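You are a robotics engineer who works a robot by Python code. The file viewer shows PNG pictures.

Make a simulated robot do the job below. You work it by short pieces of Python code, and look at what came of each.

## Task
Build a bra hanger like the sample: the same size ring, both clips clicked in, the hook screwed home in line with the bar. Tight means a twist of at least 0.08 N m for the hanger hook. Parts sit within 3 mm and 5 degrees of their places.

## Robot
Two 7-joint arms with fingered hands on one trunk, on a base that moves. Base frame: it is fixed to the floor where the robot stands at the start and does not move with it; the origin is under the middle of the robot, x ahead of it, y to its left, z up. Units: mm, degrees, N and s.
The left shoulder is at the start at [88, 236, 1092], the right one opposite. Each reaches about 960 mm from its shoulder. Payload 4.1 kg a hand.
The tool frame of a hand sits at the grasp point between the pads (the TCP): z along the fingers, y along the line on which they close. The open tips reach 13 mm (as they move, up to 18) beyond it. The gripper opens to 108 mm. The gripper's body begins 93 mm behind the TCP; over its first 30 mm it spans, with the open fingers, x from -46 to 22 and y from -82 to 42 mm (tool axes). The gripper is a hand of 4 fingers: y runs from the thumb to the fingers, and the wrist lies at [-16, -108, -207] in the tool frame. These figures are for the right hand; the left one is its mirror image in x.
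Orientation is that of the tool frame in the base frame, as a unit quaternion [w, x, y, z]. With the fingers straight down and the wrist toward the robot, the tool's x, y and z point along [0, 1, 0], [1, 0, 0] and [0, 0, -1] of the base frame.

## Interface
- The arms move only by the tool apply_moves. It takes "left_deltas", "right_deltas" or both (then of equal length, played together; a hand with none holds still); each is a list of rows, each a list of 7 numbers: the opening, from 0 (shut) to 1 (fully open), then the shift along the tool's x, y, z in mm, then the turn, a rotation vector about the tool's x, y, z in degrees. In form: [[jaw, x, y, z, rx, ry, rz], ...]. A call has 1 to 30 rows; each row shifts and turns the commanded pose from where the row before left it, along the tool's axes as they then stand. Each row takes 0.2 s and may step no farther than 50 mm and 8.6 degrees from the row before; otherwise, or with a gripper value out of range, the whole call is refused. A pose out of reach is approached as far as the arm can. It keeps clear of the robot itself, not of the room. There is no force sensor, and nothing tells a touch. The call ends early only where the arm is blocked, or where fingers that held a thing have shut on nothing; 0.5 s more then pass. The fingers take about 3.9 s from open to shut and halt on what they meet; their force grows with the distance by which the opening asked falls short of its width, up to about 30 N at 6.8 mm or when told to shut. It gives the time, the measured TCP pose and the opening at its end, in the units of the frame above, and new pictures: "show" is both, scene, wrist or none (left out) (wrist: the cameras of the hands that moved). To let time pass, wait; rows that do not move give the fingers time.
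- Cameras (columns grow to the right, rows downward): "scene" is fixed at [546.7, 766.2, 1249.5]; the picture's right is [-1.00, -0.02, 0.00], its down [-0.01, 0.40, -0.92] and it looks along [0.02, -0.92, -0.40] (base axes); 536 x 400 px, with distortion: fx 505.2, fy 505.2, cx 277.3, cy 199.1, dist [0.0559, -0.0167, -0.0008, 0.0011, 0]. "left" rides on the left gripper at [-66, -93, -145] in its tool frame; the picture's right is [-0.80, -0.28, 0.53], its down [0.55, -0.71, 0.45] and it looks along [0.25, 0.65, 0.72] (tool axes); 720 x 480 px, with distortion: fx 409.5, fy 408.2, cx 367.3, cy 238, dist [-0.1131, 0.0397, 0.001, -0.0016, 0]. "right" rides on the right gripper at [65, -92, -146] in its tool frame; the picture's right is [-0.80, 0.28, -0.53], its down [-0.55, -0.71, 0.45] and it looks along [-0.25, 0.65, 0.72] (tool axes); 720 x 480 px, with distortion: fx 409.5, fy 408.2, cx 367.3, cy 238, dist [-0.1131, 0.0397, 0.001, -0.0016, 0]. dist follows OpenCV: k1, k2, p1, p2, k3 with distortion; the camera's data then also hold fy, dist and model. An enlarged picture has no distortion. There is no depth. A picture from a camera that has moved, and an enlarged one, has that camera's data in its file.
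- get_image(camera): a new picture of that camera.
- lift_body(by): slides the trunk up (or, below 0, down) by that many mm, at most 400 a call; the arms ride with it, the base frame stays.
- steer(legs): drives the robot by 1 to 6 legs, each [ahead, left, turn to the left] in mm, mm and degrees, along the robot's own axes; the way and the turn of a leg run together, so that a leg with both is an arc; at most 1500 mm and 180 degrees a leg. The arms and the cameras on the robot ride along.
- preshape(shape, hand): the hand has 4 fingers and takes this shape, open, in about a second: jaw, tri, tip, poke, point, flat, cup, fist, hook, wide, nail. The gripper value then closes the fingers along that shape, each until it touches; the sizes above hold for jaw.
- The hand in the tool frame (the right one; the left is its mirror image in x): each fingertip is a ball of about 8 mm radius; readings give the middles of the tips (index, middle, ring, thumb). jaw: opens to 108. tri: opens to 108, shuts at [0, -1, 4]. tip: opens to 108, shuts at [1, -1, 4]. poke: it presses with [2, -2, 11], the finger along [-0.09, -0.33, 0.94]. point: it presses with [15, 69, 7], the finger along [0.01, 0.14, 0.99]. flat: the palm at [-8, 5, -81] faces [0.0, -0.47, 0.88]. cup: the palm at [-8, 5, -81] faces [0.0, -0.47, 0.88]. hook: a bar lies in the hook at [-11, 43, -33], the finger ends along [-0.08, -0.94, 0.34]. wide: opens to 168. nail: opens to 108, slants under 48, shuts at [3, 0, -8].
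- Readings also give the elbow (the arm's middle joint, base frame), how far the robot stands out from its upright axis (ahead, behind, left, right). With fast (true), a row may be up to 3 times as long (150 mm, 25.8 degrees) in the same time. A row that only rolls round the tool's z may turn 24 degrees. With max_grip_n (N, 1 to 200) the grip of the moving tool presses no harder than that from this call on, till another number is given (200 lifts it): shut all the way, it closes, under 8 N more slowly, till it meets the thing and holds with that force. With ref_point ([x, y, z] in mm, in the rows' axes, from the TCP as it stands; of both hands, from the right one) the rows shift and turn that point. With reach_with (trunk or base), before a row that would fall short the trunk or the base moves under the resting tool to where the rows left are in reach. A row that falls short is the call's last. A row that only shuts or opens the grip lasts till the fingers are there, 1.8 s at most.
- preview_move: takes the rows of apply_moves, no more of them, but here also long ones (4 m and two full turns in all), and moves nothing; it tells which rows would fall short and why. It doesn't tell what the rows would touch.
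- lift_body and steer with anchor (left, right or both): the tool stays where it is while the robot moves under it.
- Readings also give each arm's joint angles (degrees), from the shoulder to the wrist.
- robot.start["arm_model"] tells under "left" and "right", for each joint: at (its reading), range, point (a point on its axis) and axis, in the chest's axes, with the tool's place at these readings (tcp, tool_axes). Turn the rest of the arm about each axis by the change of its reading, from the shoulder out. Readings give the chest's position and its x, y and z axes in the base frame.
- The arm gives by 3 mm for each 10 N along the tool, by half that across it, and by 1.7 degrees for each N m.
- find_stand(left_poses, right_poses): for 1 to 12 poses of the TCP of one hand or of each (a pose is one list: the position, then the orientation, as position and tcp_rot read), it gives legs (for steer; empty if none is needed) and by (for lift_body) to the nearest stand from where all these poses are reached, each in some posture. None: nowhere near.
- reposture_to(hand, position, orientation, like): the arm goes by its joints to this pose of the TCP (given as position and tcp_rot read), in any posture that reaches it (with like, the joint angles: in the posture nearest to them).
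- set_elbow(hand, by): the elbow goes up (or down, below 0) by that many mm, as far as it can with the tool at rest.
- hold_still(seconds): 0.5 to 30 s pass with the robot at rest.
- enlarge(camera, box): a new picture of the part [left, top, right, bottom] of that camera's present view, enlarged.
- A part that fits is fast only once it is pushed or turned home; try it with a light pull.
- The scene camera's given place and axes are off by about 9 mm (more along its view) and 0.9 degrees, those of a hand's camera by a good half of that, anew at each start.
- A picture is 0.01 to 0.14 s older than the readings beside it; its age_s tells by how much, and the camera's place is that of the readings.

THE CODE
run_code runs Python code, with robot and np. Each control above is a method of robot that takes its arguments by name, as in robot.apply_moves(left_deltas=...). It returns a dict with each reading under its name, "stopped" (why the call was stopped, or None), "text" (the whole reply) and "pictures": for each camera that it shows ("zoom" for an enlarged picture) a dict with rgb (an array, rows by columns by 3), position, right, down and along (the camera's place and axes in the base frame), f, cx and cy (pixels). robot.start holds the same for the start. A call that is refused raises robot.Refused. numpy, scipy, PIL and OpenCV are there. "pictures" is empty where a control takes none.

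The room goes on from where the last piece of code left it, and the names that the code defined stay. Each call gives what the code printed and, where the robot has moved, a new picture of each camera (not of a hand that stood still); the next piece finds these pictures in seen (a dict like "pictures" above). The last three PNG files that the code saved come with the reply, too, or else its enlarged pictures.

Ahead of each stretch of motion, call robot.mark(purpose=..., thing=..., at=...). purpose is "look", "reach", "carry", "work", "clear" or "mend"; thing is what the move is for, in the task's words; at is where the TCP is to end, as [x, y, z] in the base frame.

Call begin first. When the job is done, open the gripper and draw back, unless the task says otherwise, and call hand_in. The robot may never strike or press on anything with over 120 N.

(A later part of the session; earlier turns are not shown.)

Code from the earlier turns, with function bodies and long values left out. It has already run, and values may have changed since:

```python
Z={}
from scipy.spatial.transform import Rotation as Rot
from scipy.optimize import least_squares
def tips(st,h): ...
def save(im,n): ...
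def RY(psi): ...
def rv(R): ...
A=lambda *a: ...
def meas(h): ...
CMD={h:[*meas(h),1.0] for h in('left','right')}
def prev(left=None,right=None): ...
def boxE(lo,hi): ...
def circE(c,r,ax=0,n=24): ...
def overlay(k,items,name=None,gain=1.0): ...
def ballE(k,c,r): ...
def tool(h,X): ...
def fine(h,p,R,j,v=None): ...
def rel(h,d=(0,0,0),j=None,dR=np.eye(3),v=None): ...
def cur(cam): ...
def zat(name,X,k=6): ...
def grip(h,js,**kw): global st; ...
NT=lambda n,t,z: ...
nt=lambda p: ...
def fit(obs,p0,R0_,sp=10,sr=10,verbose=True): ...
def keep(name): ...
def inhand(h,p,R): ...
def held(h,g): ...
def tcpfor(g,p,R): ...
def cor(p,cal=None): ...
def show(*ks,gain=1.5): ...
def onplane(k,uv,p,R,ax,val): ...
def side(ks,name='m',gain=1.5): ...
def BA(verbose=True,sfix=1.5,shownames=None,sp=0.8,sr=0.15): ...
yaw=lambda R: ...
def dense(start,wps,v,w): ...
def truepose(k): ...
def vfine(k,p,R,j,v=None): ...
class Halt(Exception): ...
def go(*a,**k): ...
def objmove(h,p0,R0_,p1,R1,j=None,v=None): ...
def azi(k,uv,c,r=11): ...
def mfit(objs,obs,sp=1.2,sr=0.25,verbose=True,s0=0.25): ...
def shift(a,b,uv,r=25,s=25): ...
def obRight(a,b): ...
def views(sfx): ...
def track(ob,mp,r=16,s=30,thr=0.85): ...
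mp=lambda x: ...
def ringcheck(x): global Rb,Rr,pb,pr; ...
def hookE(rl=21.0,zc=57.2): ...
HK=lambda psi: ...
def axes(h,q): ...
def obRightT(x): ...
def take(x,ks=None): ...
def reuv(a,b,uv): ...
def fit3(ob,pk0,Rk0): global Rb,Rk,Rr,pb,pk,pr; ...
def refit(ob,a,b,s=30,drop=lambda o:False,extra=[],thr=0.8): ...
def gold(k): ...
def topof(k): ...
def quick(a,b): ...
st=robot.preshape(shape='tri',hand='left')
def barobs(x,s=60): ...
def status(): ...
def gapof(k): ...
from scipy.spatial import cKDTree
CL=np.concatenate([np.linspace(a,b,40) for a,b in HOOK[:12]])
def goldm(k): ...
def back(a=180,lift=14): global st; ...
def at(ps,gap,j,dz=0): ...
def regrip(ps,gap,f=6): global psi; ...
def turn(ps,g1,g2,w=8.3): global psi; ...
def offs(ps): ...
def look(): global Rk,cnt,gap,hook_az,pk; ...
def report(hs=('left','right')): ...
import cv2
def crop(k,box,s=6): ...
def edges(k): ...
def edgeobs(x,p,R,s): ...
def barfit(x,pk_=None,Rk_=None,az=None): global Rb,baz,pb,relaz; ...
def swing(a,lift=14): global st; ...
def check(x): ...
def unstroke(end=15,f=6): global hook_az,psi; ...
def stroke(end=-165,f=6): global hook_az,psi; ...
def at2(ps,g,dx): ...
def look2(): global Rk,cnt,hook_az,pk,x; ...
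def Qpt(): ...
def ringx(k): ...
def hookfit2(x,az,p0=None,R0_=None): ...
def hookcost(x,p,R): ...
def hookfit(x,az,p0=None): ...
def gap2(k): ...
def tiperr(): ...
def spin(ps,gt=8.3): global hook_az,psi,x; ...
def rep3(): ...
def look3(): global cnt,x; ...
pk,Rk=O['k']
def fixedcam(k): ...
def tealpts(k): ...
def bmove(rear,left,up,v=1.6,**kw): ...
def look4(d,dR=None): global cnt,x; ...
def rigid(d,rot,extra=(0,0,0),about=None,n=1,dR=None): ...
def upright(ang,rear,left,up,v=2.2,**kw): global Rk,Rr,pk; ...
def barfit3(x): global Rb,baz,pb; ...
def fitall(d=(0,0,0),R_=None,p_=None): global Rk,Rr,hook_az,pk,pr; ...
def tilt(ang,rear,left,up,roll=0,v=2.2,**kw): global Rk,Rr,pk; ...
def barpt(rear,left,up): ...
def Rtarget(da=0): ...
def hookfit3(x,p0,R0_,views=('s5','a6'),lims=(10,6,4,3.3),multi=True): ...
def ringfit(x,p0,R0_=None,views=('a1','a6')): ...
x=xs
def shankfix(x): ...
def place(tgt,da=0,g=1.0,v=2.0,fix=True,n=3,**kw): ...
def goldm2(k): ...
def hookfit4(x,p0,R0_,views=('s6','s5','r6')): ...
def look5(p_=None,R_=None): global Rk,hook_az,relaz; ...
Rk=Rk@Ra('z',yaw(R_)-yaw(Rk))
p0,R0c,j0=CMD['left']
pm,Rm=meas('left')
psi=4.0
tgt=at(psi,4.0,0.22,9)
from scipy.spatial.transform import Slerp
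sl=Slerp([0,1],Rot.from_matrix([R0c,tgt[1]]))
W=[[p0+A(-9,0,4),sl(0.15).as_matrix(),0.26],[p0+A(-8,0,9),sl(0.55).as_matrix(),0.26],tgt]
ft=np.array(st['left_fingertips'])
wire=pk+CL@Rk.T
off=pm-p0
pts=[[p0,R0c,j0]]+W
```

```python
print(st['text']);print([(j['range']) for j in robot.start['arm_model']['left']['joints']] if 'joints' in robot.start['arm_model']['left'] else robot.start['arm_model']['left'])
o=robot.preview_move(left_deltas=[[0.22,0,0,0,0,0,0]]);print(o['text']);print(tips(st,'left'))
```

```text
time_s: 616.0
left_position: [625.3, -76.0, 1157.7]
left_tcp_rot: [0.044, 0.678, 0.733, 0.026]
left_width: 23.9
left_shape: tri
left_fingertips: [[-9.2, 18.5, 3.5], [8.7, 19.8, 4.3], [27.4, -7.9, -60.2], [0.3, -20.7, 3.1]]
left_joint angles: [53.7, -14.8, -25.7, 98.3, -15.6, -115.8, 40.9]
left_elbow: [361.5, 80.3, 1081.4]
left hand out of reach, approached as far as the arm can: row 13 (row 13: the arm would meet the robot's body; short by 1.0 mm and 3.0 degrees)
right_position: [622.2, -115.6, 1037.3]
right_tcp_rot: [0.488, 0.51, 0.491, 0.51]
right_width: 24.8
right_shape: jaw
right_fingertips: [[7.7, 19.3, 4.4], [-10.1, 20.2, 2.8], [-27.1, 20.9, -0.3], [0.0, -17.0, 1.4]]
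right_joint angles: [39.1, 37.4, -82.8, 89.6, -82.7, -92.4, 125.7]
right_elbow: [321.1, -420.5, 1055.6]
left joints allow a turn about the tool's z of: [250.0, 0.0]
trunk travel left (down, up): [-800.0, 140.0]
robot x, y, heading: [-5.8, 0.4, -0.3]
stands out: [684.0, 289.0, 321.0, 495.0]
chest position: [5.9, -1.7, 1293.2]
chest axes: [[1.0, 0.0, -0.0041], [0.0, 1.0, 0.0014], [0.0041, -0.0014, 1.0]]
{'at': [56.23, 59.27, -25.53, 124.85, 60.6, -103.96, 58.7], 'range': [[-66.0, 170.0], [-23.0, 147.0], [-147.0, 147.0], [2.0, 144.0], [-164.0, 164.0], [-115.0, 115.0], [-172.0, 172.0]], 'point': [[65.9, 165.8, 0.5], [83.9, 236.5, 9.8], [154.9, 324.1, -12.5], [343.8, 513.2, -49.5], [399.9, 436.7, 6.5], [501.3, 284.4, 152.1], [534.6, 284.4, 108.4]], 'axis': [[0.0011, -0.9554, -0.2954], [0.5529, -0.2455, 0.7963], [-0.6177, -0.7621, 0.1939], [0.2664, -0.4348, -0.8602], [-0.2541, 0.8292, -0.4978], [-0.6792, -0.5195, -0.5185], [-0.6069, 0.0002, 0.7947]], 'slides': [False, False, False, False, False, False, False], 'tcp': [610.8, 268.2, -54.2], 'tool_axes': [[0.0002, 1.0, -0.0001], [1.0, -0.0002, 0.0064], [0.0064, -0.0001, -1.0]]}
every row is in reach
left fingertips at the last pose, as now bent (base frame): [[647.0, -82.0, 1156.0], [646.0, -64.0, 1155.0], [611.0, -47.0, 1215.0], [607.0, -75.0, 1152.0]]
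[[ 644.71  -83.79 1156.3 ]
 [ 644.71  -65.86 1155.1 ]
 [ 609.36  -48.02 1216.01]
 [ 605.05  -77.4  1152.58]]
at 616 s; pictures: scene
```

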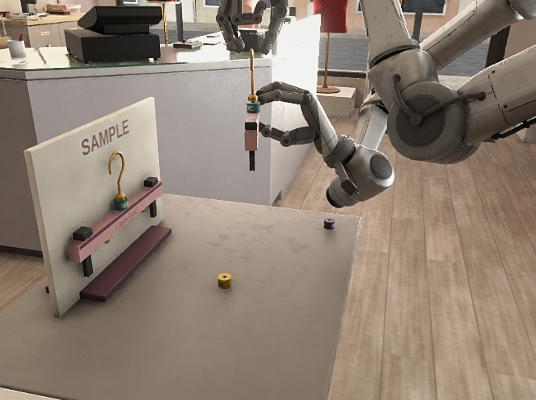

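```python
pm,Rm=meas('left');wr=pm+Rm@A(16,-108,-207);sh=A(90,235,1303);el=np.array(st['left_elbow']);u=(wr-sh)/np.linalg.norm(wr-sh);lat=np.cross([0,0,1],u);lat/=np.linalg.norm(lat);e=el-sh-u*((el-sh)@u);print('elbow outward',e@lat,e)
assert e@lat>10
st=robot.set_elbow(hand='left',by=320);print(st['text']);look5()
```

```text
elbow outward 36.38833690515017 [  41.34   14.75 -249.69]
time_s: 616.8
left_position: [625.4, -76.1, 1157.7]
left_tcp_rot: [0.044, 0.678, 0.733, 0.026]
left_width: 23.9
left_shape: tri
left_fingertips: [[-9.2, 18.5, 3.5], [8.7, 19.8, 4.3], [27.4, -7.9, -60.2], [0.3, -20.7, 3.1]]
left_joint angles: [53.7, -14.8, -25.7, 98.3, -15.6, -115.8, 40.9]
left_elbow: [361.5, 80.3, 1081.4]
left hand out of reach, approached as far as the arm can: row 1
right_position: [622.2, -115.7, 1037.3]
right_tcp_rot: [0.488, 0.51, 0.491, 0.51]
right_width: 24.7
right_shape: jaw
right_fingertips: [[9.2, 19.1, 3.4], [-10.1, 20.2, 2.8], [-27.2, 20.7, 1.3], [0.0, -17.0, 1.4]]
right_joint angles: [39.1, 37.4, -82.8, 89.7, -82.7, -92.4, 125.7]
right_elbow: [321.1, -420.5, 1055.6]
trunk travel left (down, up): [-800.0, 140.0]
robot x, y, heading: [-5.8, 0.4, -0.3]
stands out: [684.0, 289.0, 321.0, 495.0]
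chest position: [5.9, -1.8, 1293.2]
chest axes: [[1.0, 0.0, -0.0041], [0.0, 1.0, 0.0015], [0.0041, -0.0015, 1.0]]
bar [ 623.36  -74.16 1051.99] az 93.9 [1.8  0.05]
cost 2.2405947531099715 0.16335812235087377
bar frame (rear,left,up): ring base [ 0.03 -0.51 -0.83] ring top [ 0.03 -0.51 15.17] ring lean [0. 0.] 
 tip [ 0.74 -0.23 -5.96] hook top [ 0.8   0.95 97.03] hook lean [0.04 0.66] az 92.559544683622 engaged 21.12971332879068 bar up [1.8  0.05]
hook-bar -1.3 [[-9.2, 18.5, 3.5], [8.7, 19.8, 4.3], [27.4, -7.9, -60.2], [0.3, -20.7, 3.1]] [[-11.7, -16.9, 85.8], [6.3, -17.7, 84.8], [-3.5, 22.3, 80.9]]
outline fit [(np.float64(13.4), np.float64(95.0)), (np.float64(13.4), np.float64(95.0)), (np.float64(22.9), np.float64(90.6))] [-0.21 -0.39 -0.21]
==> hook-bar 1.1 gap [3.88 3.75]
at 617 s; pictures: scene, m1.png, m2.png, m3.png
```

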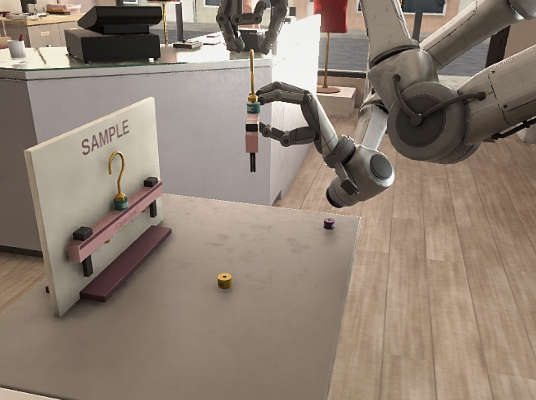

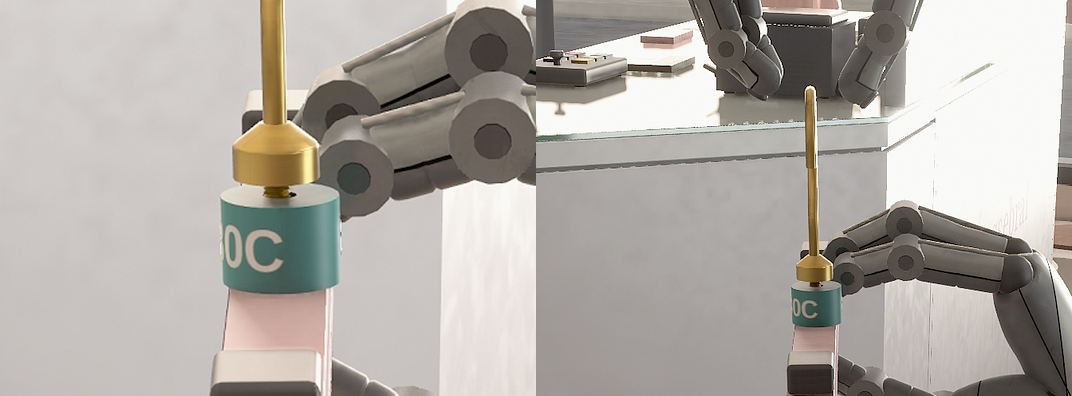

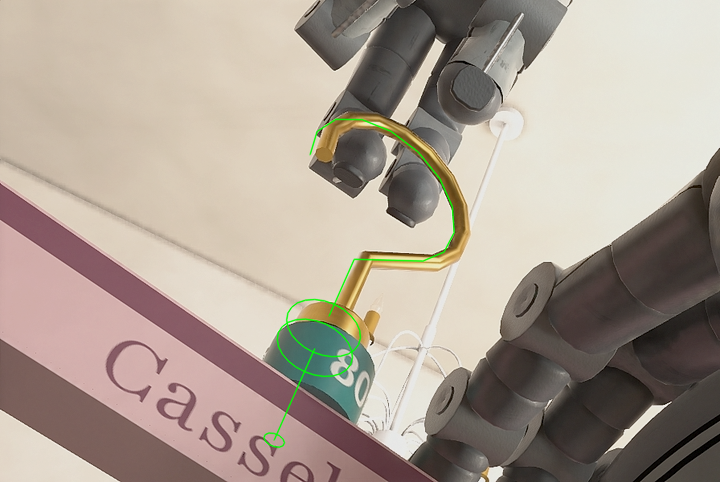

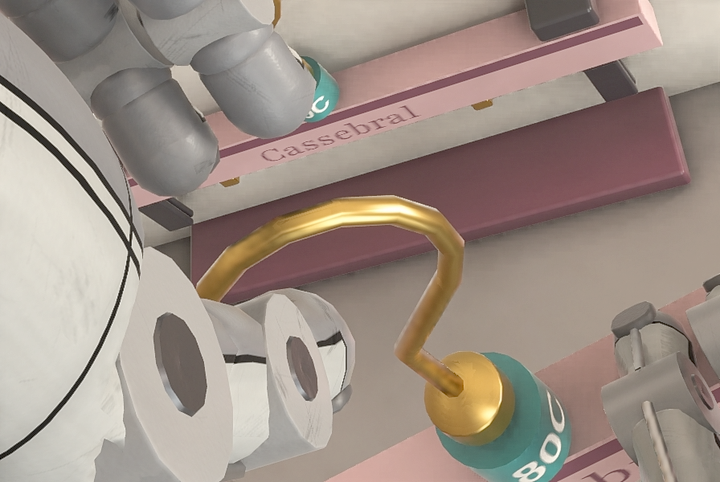

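```python
AM=robot.start['arm_model']['left']
def fk(q,AM=AM):
    R=np.eye(3);t=np.zeros(3);pts=[]
    for i in range(7):
        a=np.array(AM['axis'][i]);a=a/np.linalg.norm(a);c=np.array(AM['point'][i]);pts.append(R@c+t)
        D=Rot.from_rotvec(a*np.radians(q[i]-AM['at'][i])).as_matrix();t=t+R@(c-D@c);R=R@D
    C=np.array(st['chest axes']).T;cp=np.array(st['chest position'])
    return cp+C@(R@np.array(AM['tcp'])+t),C@R@np.array(AM['tool_axes']).T,cp+C@pts[3]
q0=np.array(st['left_joint angles']);print(fk(q0),meas('left'))
def ik(p,R,ez,q):
    def r(v):
        a,B,e=fk(v);return np.r_[a-p,5*rv(B@R.T),0.3*(e[2]-ez),0.002*(v-q)]
    o=least_squares(r,q);return o.x,fk(o.x)[2],o.cost
for f in(0.91,0.75,0.6):
    q=q0.copy();print('tilt',65*(1-f))
    for ez in(1081,1100,1150,1200,1250,1300,1350,1400):
        q,e,c=ik(pm,sl(f).as_matrix(),ez-(0 if f>0.9 else 20),q);print(q.round(0),e.round(0),round(c,2))
def cmdprobe(h):
    import re
    j=CMD[h][2];out=[]
    for d in([0,0,0],[200,0,0],[0,-200,0],[0,0,-200]):
        t=robot.preview_move(**{h+'_deltas':[[j]+d+[0,0,0]]})['text'];m=re.search(r'base frame\): (\[\[.*?\]\])',t);out.append(np.array(eval(m.group(1))))
    M=np.c_[(out[1]-out[0]).mean(0)/200,-(out[2]-out[0]).mean(0)/200,-(out[3]-out[0]).mean(0)/200];U,_,Vt=np.linalg.svd(M);R=U@Vt
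    p=(out[0]-np.array(st[h+'_fingertips'])@R.T).mean(0);return p,R,M
pc,Rc,M=cmdprobe('left');print(pc,M,rv(Rc@RY(4).T),rv(meas('left')[1]@RY(4).T))
```

```text
(array([ 623.28,  -76.08, 1160.87]), array([[-0.07,  0.99,  0.1 ],
       [ 1.  ,  0.08, -0.02],
       [-0.03,  0.1 , -0.99]]), array([ 362.01,   79.11, 1080.95])) (array([ 625.4,  -76.1, 1157.7]), array([[-0.08,  0.99,  0.1 ],
       [ 1.  ,  0.08, -0.02],
       [-0.03,  0.1 , -0.99]]))
tilt 5.849999999999998
[  54.  -14.  -27.   98.  -14. -116.   42.] [ 366.   86. 1081.] 0.0
[  58.   -3.  -36.  102.    1. -118.   56.] [ 402.  141. 1100.] 0.0
[  65.    9.  -47.  106.   20. -116.   74.] [ 441.  204. 1150.] 0.0
[  71.   17.  -55.  108.   32. -112.   85.] [ 461.  240. 1200.] 0.0
[  78.   23.  -63.  110.   40. -106.   94.] [ 471.  262. 1250.] 0.0
[ 85.  27. -71. 111.  47. -99. 101.] [ 475.  275. 1300.] 0.0
[ 92.  30. -79. 112.  52. -92. 106.] [ 473.  279. 1350.] 0.0
[100.  32. -88. 113.  56. -85. 111.] [ 466.  275. 1400.] 0.0
tilt 16.25
[  50.   -8.  -35.  105.  -14. -110.   50.] [ 367.  125. 1061.] 0.0
[  54.   -0.  -41.  107.   -5. -112.   60.] [ 394.  162. 1080.] 0.0
[  62.   11.  -51.  111.   10. -112.   76.] [ 433.  218. 1130.] 0.0
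[  68.   18.  -59.  113.   20. -109.   88.] [ 454.  251. 1180.] 0.0
[  75.   23.  -66.  115.   27. -105.   97.] [ 467.  271. 1230.] 0.0
[  82.   27.  -74.  116.   33. -101.  105.] [ 473.  282. 1280.] 0.0
[ 89.  30. -82. 117.  38. -95. 112.] [ 473.  286. 1330.] 0.0
[ 97.  32. -90. 117.  43. -89. 119.] [ 469.  282. 1380.] 0.0
tilt 26.0
[  51.    2.  -46.  110.  -13. -106.   63.] [ 383.  181. 1061.] 0.0
[  54.    6.  -50.  111.   -8. -107.   70.] [ 401.  203. 1080.] 0.0
[  61.   15.  -58.  114.    2. -107.   83.] [ 433.  243. 1130.] 0.0
[  68.   21.  -66.  116.   10. -106.   94.] [ 453.  267. 1180.] 0.0
[  75.   25.  -73.  117.   17. -104.  103.] [ 466.  282. 1230.] 0.0
[  82.   28.  -80.  119.   23. -100.  112.] [ 472.  288. 1280.] 0.0
[ 90.  31. -88. 120.  27. -96. 120.] [ 473.  287. 1330.] 0.0
[ 97.  32. -96. 120.  31. -91. 127.] [ 469.  280. 1380.] 0.0
[ 627.1   -74.25 1157.21] [[-0.07  0.99  0.1 ]
 [ 0.99  0.08 -0.02]
 [-0.03  0.1  -0.99]] [-1.31 -5.76  0.46] [-1.26 -5.72  0.46]
at 617 s; pictures: scene
```

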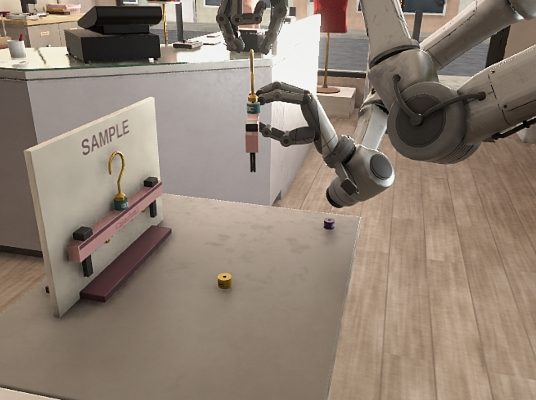

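```python
pm,Rm=meas('left');CMD['left']=[pm+A(0,5.5,2.5),Rm,0.22]
robot.mark(purpose='mend',thing='hook',at=[624,-76,1164])
go(left=[[CMD['left'][0]+A(-1,0,6),sl(0.68).as_matrix(),0.22]],v=5,w=5)
st=robot.set_elbow(hand='left',by=320);print(st['text'])
```

```text
left at [ 627.1  -75.7 1163.5] err [ 2.7 -5.1 -2.7] rot err [-0.08 -0.21 -0.06] w 23.9 t 618.9
time_s: 620.8
left_position: [627.6, -73.5, 1163.2]
left_tcp_rot: [0.157, 0.667, 0.724, 0.084]
left_width: 23.9
left_shape: tri
left_fingertips: [[-9.2, 18.5, 3.5], [8.7, 19.8, 4.3], [27.4, -7.9, -60.2], [0.3, -20.7, 3.1]]
left_joint angles: [94.8, 32.2, -89.0, 119.5, 36.4, -92.3, 120.0]
left_elbow: [468.8, 290.1, 1363.9]
right_position: [622.2, -115.5, 1037.3]
right_tcp_rot: [0.488, 0.51, 0.491, 0.51]
right_width: 24.9
right_shape: jaw
right_fingertips: [[9.2, 19.1, 3.4], [-10.1, 20.2, 2.8], [-27.2, 20.7, 1.3], [0.0, -17.0, 1.4]]
right_joint angles: [39.1, 37.4, -82.8, 89.6, -82.8, -92.4, 125.8]
right_elbow: [322.8, -422.0, 1056.7]
trunk travel left (down, up): [-800.0, 140.0]
robot x, y, heading: [-5.8, 0.4, -0.3]
stands out: [674.0, 289.0, 360.0, 495.0]
chest position: [6.2, -0.8, 1293.2]
chest axes: [[1.0, 0.0001, -0.0042], [-0.0001, 1.0, 0.0008], [0.0042, -0.0008, 1.0]]
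at 621 s; pictures: scene, left
```

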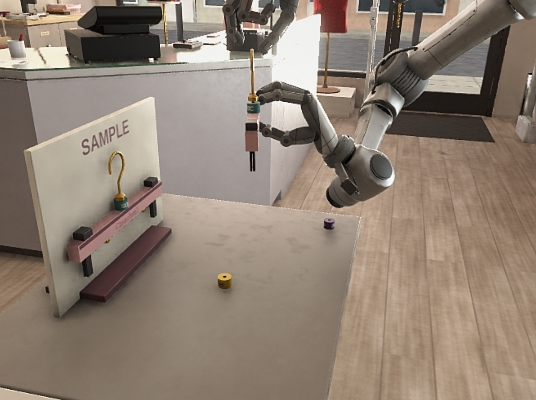

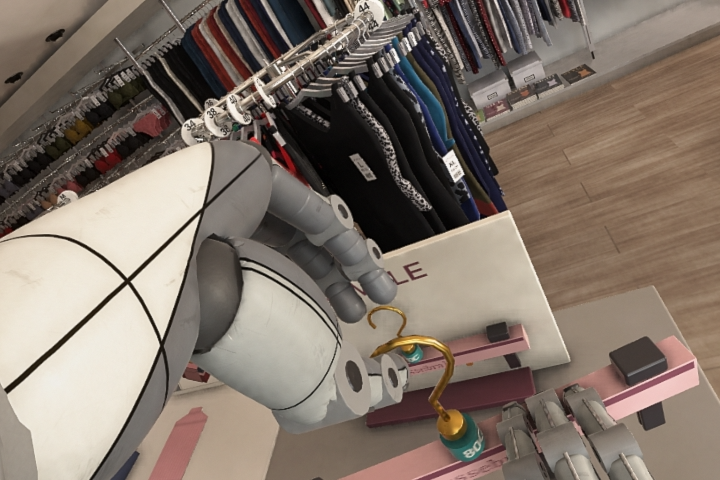

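```python
robot.mark(purpose='reach',thing='hook',at=[628,-75,1153])
psi=4.5;off=CMD['left'][0]-meas('left')[0];print(off)
W=[[A(627.7,-75.3,1157)+off,RY(psi),0.15]]
o=prev(left=W+[[W[0][0],RY(-80),0],[W[0][0],RY(-168),0]]);assert 'every row' in o['text']
go(left=W,v=4,w=5);look5();top=pk+78*Rk[:,2];print(st['left_elbow'],st["left joints allow a turn about the tool's z of"],top,meas('left')[0]-top);side(['s6'+x,'r6'+x],'m3');side(['l6'+x],'m1')
```

```text
[-3.2  2.9  3. ]
every row is in reach
left fingertips at the last pose, as now bent (base frame): [[605.0, -72.0, 1153.0], [608.0, -90.0, 1153.0], [639.0, -101.0, 1217.0], [646.0, -74.0, 1154.0]]
   left at [ 626.7  -75.9 1158.4] err [ 2.2 -3.5 -1.6] rot err [-0.  -0.  -0.2] w 14.8 t 622.5
bar [ 623.4   -74.15 1052.23] az 93.5 [ 1.82 -0.48]
cost 2.2639052379656257 0.1356847912599085
bar frame (rear,left,up): ring base [ 0.19 -0.84 -0.68] ring top [ 0.19 -0.84 15.32] ring lean [ 0. -0.] 
 tip [ 0.45 -0.49 -5.42] hook top [ 1.18  0.65 97.57] hook lean [0.41 0.63] az 92.58428984052587 engaged 20.7395099427733 bar up [ 1.82 -0.48]
hook-bar -1.0 [[-8.9, 15.2, 3.9], [9.5, 16.5, 4.0], [27.7, -7.9, -59.4], [-0.4, -15.9, 3.3]] [[-10.0, -14.3, 83.3], [8.4, -15.0, 83.3], [-2.5, 17.1, 82.7]]
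outline fit [(np.float64(15.7), np.float64(94.7)), (np.float64(15.7), np.float64(94.7)), (np.float64(23.9), np.float64(90.4))] [-0.26 -0.44 -0.22]
==> hook-bar 1.2 gap [3.8  3.72]
[465.7, 273.5, 1387.9] [180.0, -100.0] [ 627.63  -74.25 1149.72] [-0.93 -1.65  8.68]
at 622 s; pictures: scene, left, m2.png, m3.png, m1.png
```

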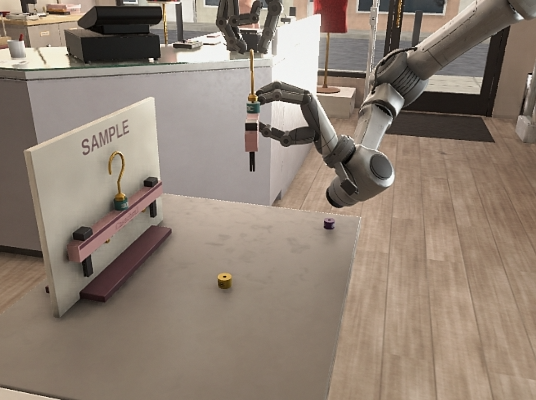

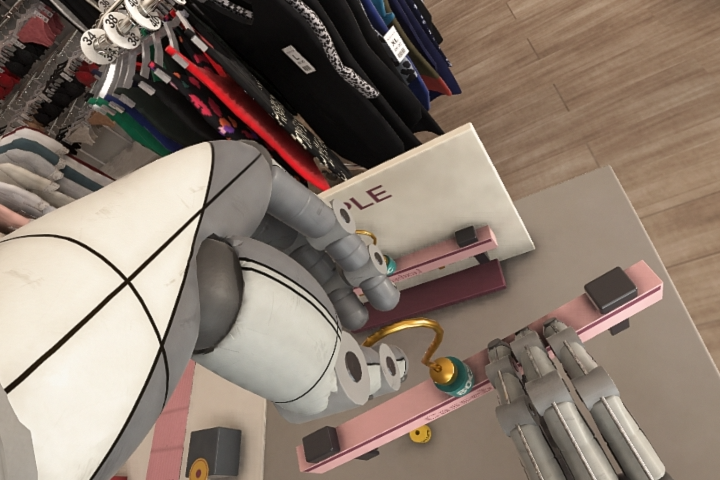

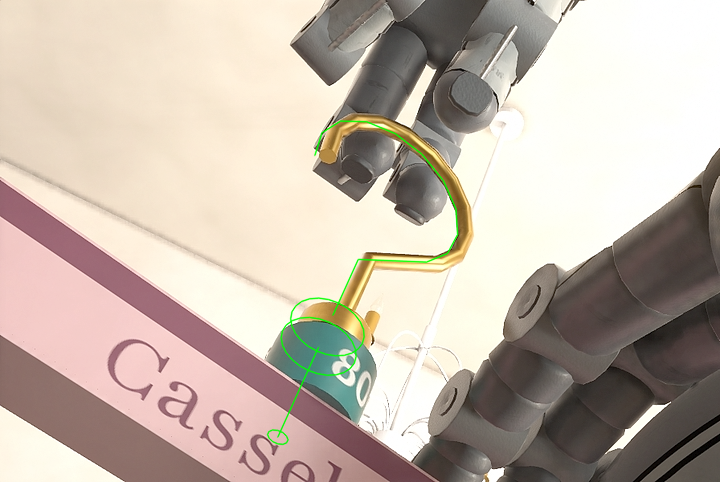

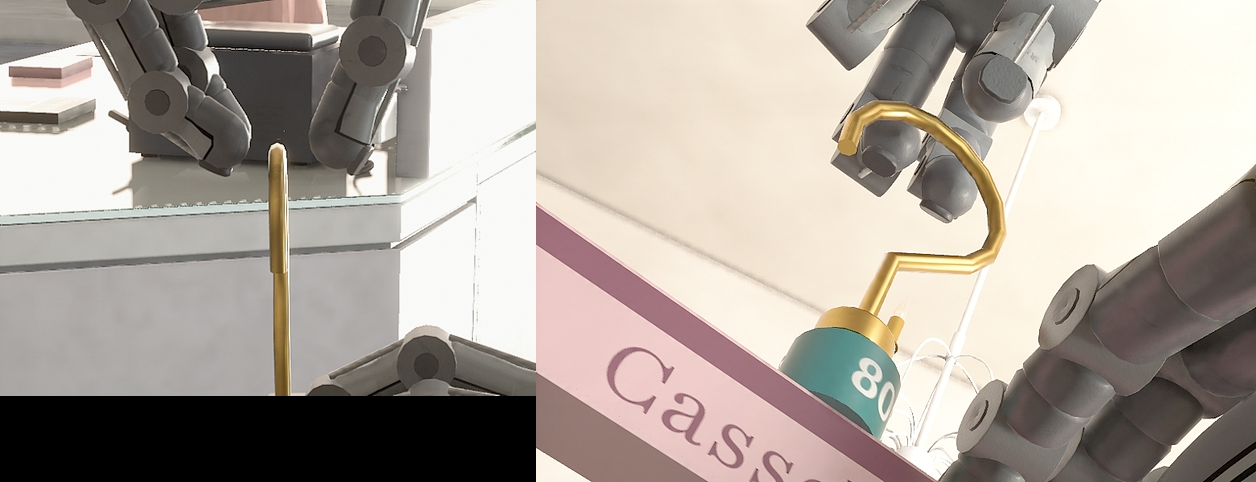

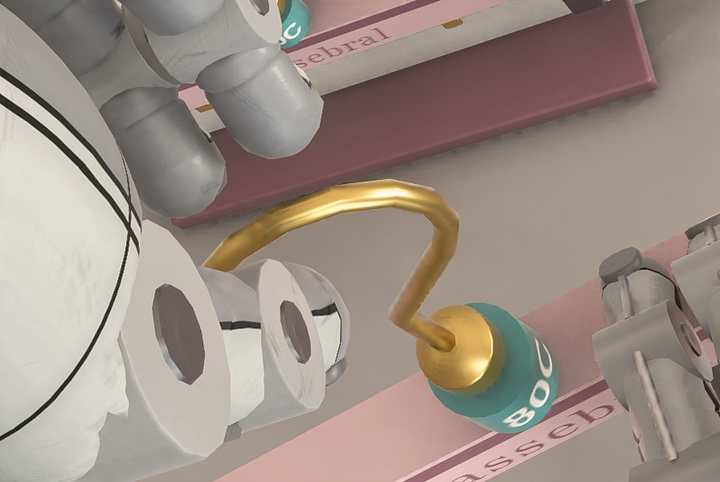

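```python
ks=[k for k in Z if k.startswith('s6_')];print(ks)
sel=ks[:48]
tiles=[]
for k in sel:
    im=np.clip(255*(Z[k]['rgb'][40:240,190:370]/255.)**(1/1.4),0,255).astype(np.uint8).copy();cv2.putText(im,k,(2,195),0,0.5,(255,0,0),1);tiles.append(im)
while len(tiles)%8:tiles.append(np.zeros_like(tiles[0]))
save(np.vstack([np.hstack(tiles[i:i+8]) for i in range(0,len(tiles),8)]),'m1')
```

```text
['s6_1', 's6_2', 's6_3', 's6_4', 's6_5', 's6_6', 's6_7', 's6_8', 's6_9', 's6_10', 's6_11', 's6_12', 's6_13', 's6_14', 's6_15', 's6_16', 's6_17', 's6_18', 's6_19', 's6_20', 's6_21', 's6_22', 's6_23', 's6_24', 's6_25', 's6_26', 's6_27', 's6_28', 's6_29', 's6_30', 's6_31', 's6_32', 's6_33', 's6_34', 's6_35', 's6_36', 's6_37', 's6_38', 's6_39', 's6_40', 's6_41', 's6_42', 's6_43', 's6_44', 's6_45', 's6_46', 's6_47', 's6_48', 's6_49', 's6_50', 's6_51', 's6_52', 's6_53', 's6_54', 's6_55', 's6_56', 's6_57', 's6_58', 's6_59', 's6_60', 's6_61', 's6_62', 's6_63', 's6_64', 's6_65', 's6_66', 's6_67', 's6_68', 's6_69', 's6_70', 's6_71', 's6_72', 's6_73', 's6_74', 's6_75', 's6_76', 's6_77', 's6_78', 's6_79', 's6_80', 's6_81', 's6_82', 's6_83', 's6_84', 's6_84b', 's6_85', 's6_86', 's6_87', 's6_88', 's6_89', 's6_90', 's6_91', 's6_92', 's6_93', 's6_94', 's6_95', 's6_96', 's6_97', 's6_98', 's6_99', 's6_100', 's6_101', 's6_102', 's6_103', 's6_104', 's6_105', 's6_106', 's6_107', 's6_108', 's6_109', 's6_110', 's6_111', 's6_112', 's6_113', 's6_114', 's6_115', 's6_116', 's6_117']
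at 622 s; pictures: m1.png
```

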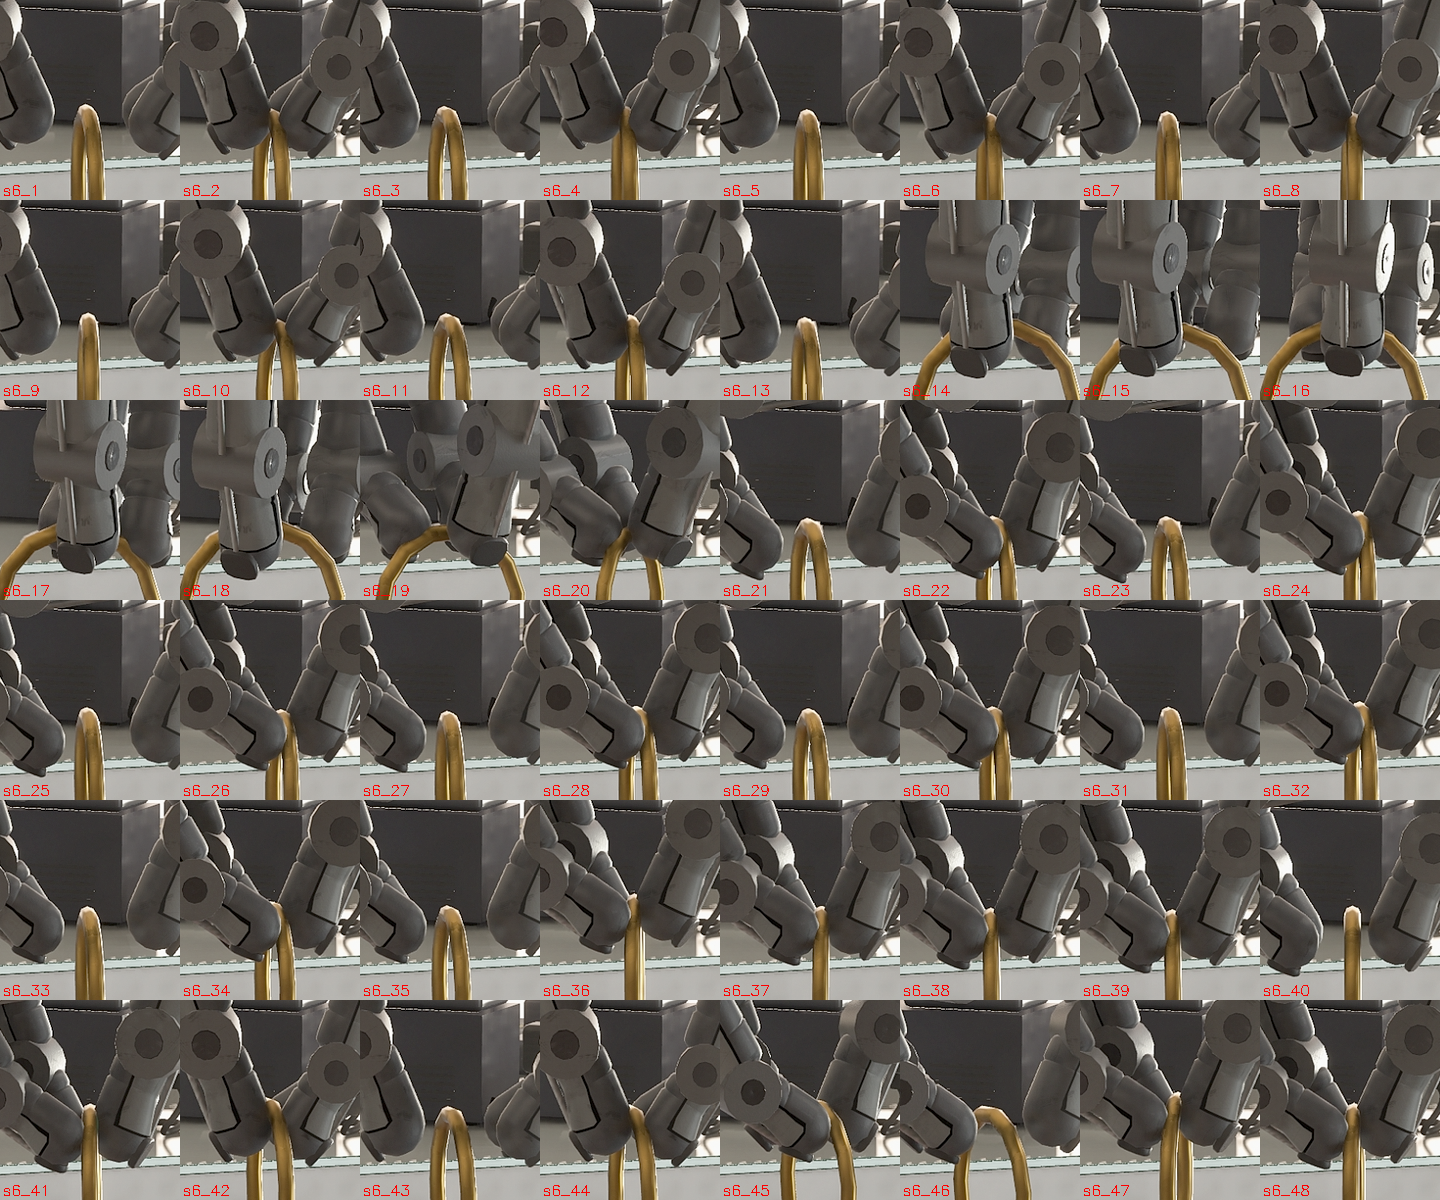

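```python
go(left=[rel('left',(0.9,1.2,-5.3),j=0.115)],v=2.5)
def tile(k):
    im=np.clip(255*(Z[k]['rgb'][40:240,190:370]/255.)**(1/1.4),0,255).astype(np.uint8).copy();im=cv2.resize(im,None,fx=2,fy=2,interpolation=cv2.INTER_CUBIC);cv2.putText(im,k,(2,395),0,0.6,(255,0,0),1);return im
look5();top=pk+78*Rk[:,2];print(top,meas('left')[0]-top);save(np.hstack([tile('s6'+x),tile('s6_40'),tile('s6_41')]),'m3');side(['l6'+x,'l6_40'],'m1');side(['r6'+x,'r6_40'],'m2')
```

```text
left at [ 626.5  -74.  1153.1] err [ 1.1 -2.8 -1.6] rot err [ 0.01 -0.16 -0.2 ] w 12.1 t 624.1
bar [ 623.38  -74.15 1052.22] az 93.6 [ 1.82 -0.47]
cost 2.3050963683980665 0.1373121136346181
bar frame (rear,left,up): ring base [ 0.11 -0.89 -0.71] ring top [ 0.11 -0.89 15.29] ring lean [-0.  0.] 
 tip [ 0.94 -0.62 -5.42] hook top [ 1.09  0.66 97.58] hook lean [0.08 0.71] az 92.46183442452637 engaged 20.70333524292412 bar up [ 1.82 -0.47]
hook-bar -1.1 [[-9.5, 13.6, 4.4], [8.9, 14.0, 3.4], [27.3, -7.7, -59.6], [-0.2, -14.8, 4.4]] [[-8.8, -12.9, 77.4], [9.6, -12.7, 78.5], [-0.4, 15.7, 76.4]]
outline fit [(np.float64(14.1), np.float64(94.8)), (np.float64(14.1), np.float64(94.8)), (np.float64(22.5), np.float64(90.4))] [-0.23 -0.39 -0.21]
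==> hook-bar 1.3 gap [3.76 3.74]
[ 627.52  -74.24 1149.71] [-1.02  0.24  3.39]
at 624 s; pictures: scene, left, m3.png, m1.png, m2.png
```

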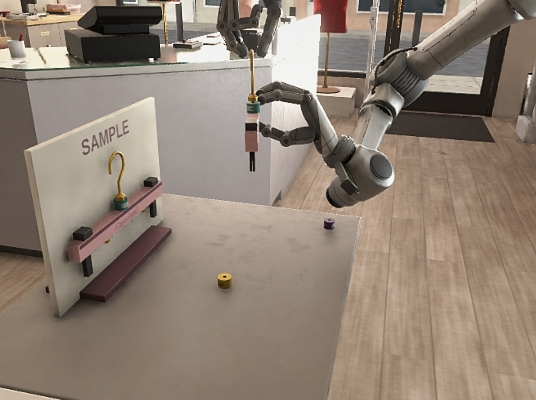

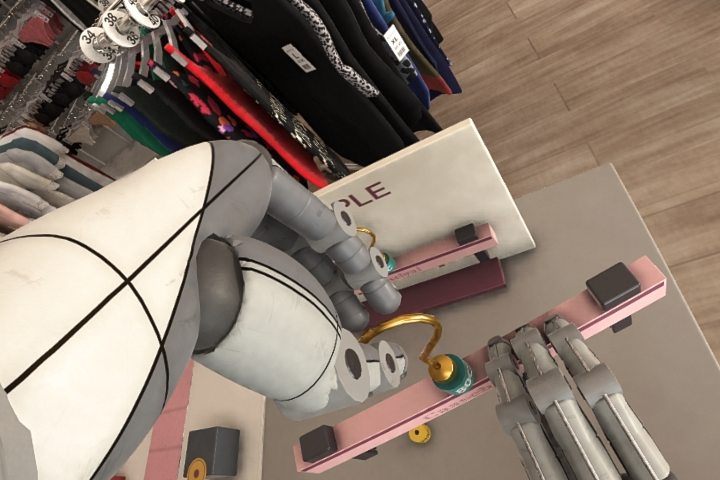

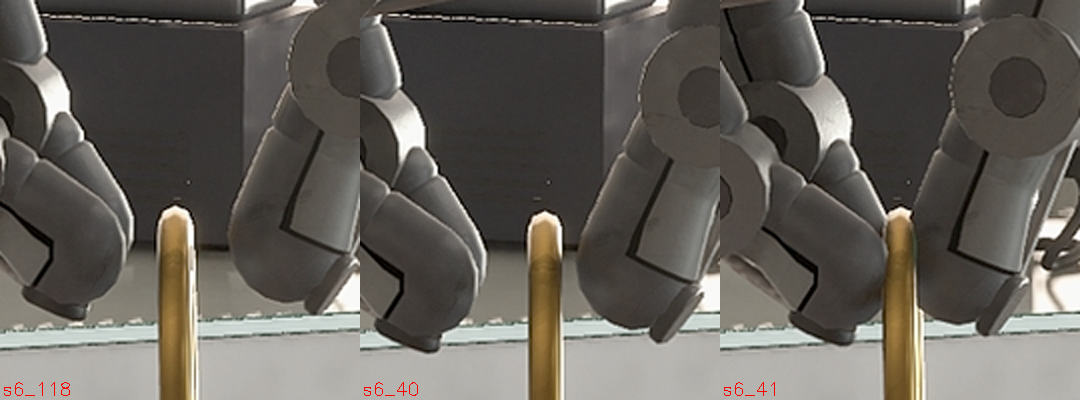

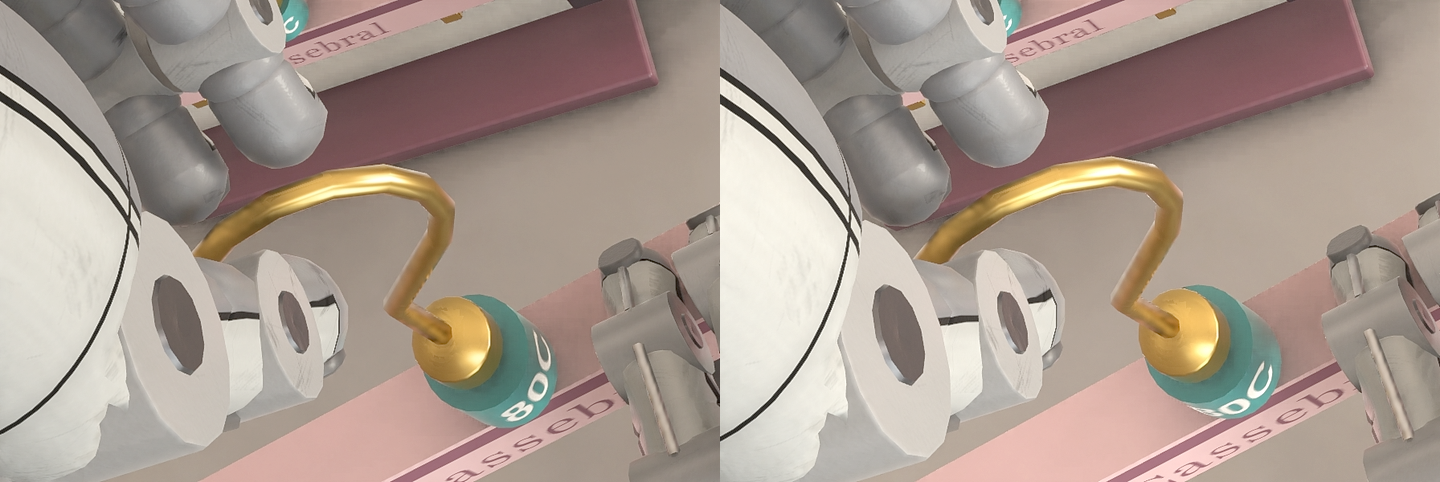

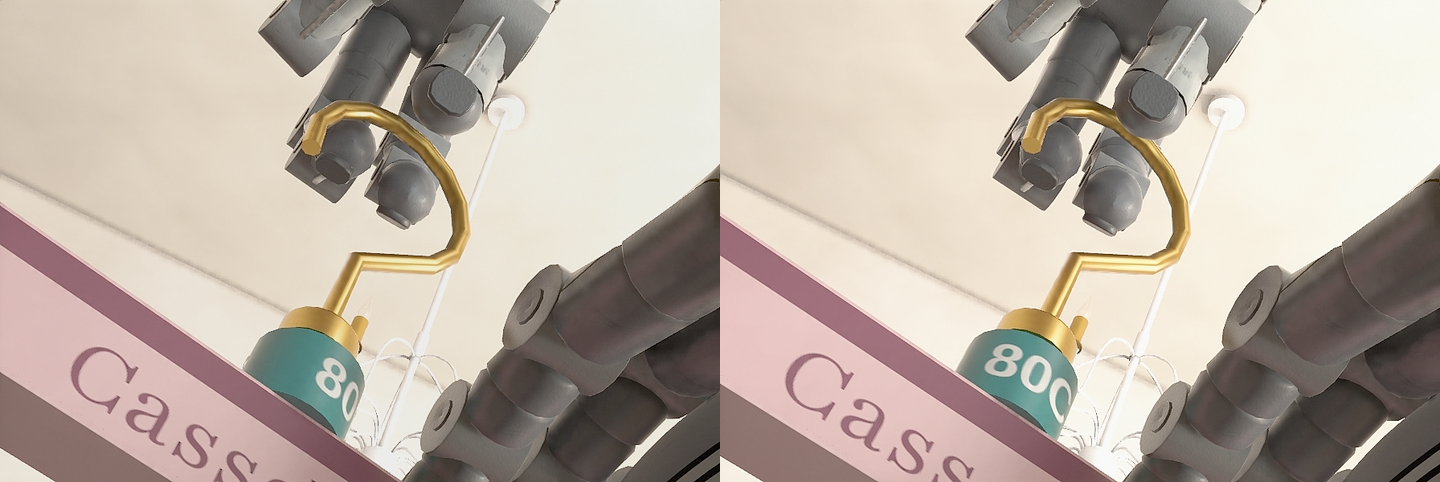

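```python
go(left=[rel('left',(1.1,-0.2,-1.2))],n=2);grip('left',[0.0],max_grip_n=5)
look5();top=pk+78*Rk[:,2];print(top,meas('left')[0]-top);save(np.hstack([tile('s6'+x),tile('s6_40'),tile('s6_41')]),'m3')
```

```text
left at [ 626.9  -75.8 1151.6] err [ 0.4 -4.4 -1.9] rot err [ 0.01 -0.16 -0.2 ] w 12.1 t 625.0
   left at [ 626.9  -75.7 1151.6] err [ 0.4 -4.3 -1.9] rot err [ 0.01 -0.16 -0.2 ] w 0.0 t 626.3
bar [ 623.37  -74.15 1052.26] az 93.7 [ 2.06 -0.52]
cost 2.220732807332946 0.13865629849241667
bar frame (rear,left,up): ring base [ 0.21 -0.84 -0.75] ring top [ 0.21 -0.84 15.25] ring lean [-0.  0.] 
 tip [ 1.1  -0.57 -5.42] hook top [ 1.44  0.59 97.58] hook lean [0.19 0.65] az 92.72878320861882 engaged 20.664835374348527 bar up [ 2.06 -0.52]
hook-bar -0.9 [[-9.4, 7.8, 4.8], [8.6, 8.1, 4.2], [26.8, -7.9, -62.5], [-0.3, -9.5, 3.6]] [[-10.5, -6.7, 75.4], [7.5, -6.5, 76.0], [-1.8, 10.8, 75.8]]
outline fit [(np.float64(14.2), np.float64(94.9)), (np.float64(14.2), np.float64(94.9)), (np.float64(22.7), np.float64(90.5))] [-0.24 -0.41 -0.21]
==> hook-bar 1.2 gap [3.79 3.68]
[ 628.27  -74.35 1149.72] [-1.37 -1.35  1.88]
at 626 s; pictures: scene, left, m1.png, m2.png, m3.png
```

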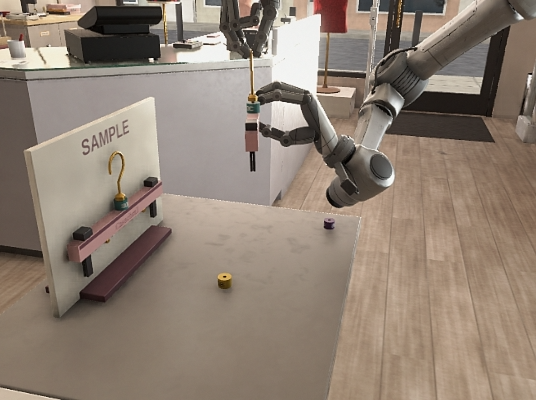

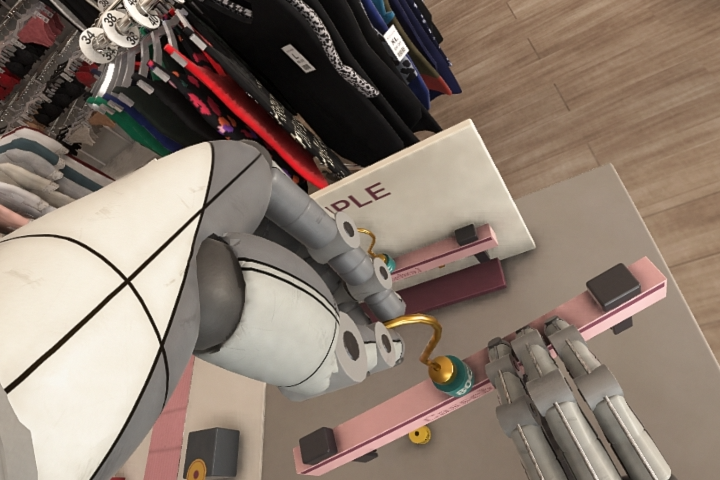

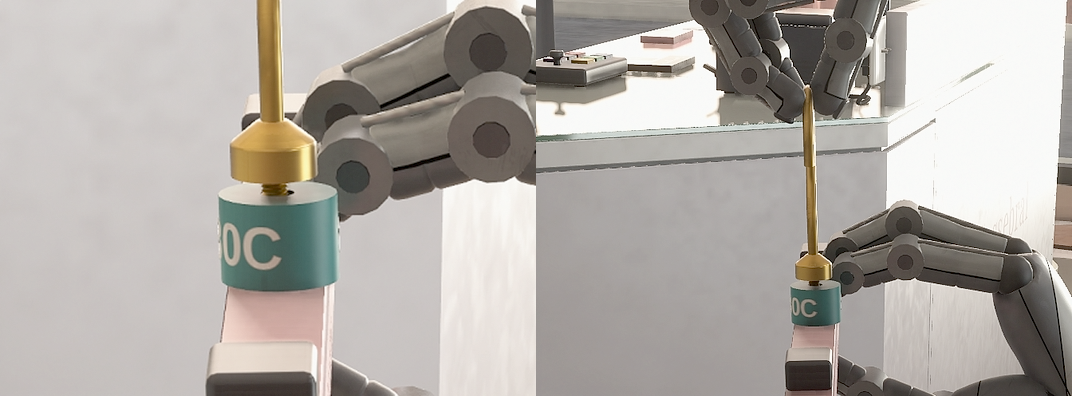

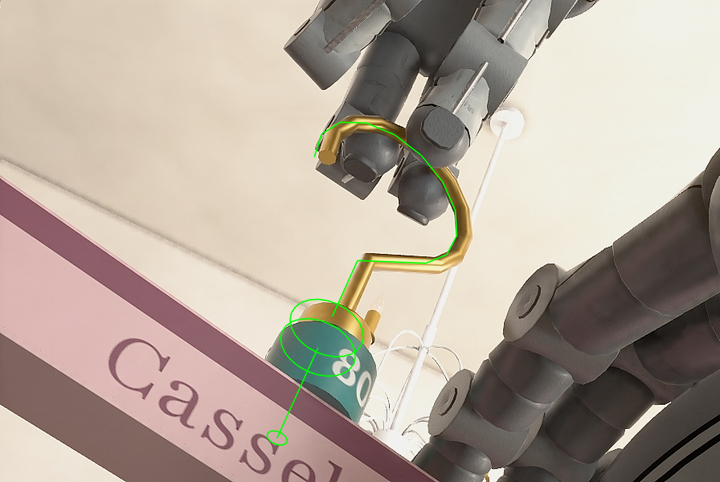

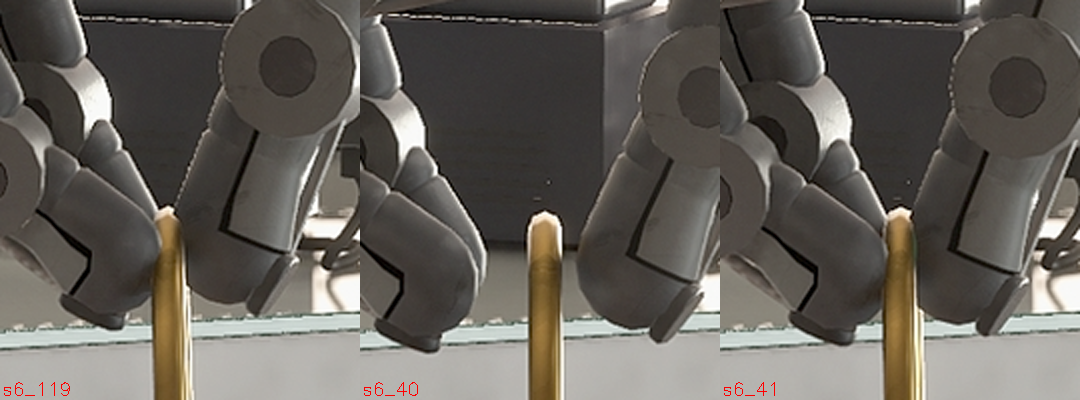

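```python
robot.mark(purpose='work',thing='hook',at=[625,-75,1151])
go(left=[rel('left',(-2.2,0,-0.2))],n=3)
look5();top=pk+78*Rk[:,2];print(top,meas('left')[0]-top);side(['s3'+x,'s3_119'],'m3')
```

```text
left at [ 626.2  -74.5 1151.1] err [ 1.9 -3.1 -2.2] rot err [ 0.01 -0.16 -0.2 ] w 0.0 t 627.4
bar [ 623.    -74.17 1051.91] az 94.2 [ 1.81 -0.18]
cost 2.269255893211957 0.12817913837484096
bar frame (rear,left,up): ring base [-0.2  -0.7  -1.08] ring top [-0.2  -0.7  14.92] ring lean [-0. -0.] 
 tip [ 0.13 -0.49 -5.65] hook top [ 0.72  0.54 97.34] hook lean [0.33 0.57] az 92.66793478281276 engaged 20.567656784646427 bar up [ 1.81 -0.18]
hook-bar -1.6 [[-9.4, 7.8, 4.8], [10.5, 7.7, 5.1], [26.6, -4.8, -68.5], [-0.3, -9.5, 3.6]] [[-9.7, -7.6, 75.4], [10.2, -7.0, 75.1], [-1.1, 10.0, 75.9]]
outline fit [(np.float64(13.2), np.float64(95.1)), (np.float64(13.2), np.float64(95.1)), (np.float64(22.2), np.float64(90.7))] [-0.19 -0.35 -0.21]
==> hook-bar 0.9 gap [3.8  3.71]
[ 626.74  -73.9  1149.19] [-0.54 -0.6   1.91]
at 627 s; pictures: scene, m1.png, m2.png, m3.png
```

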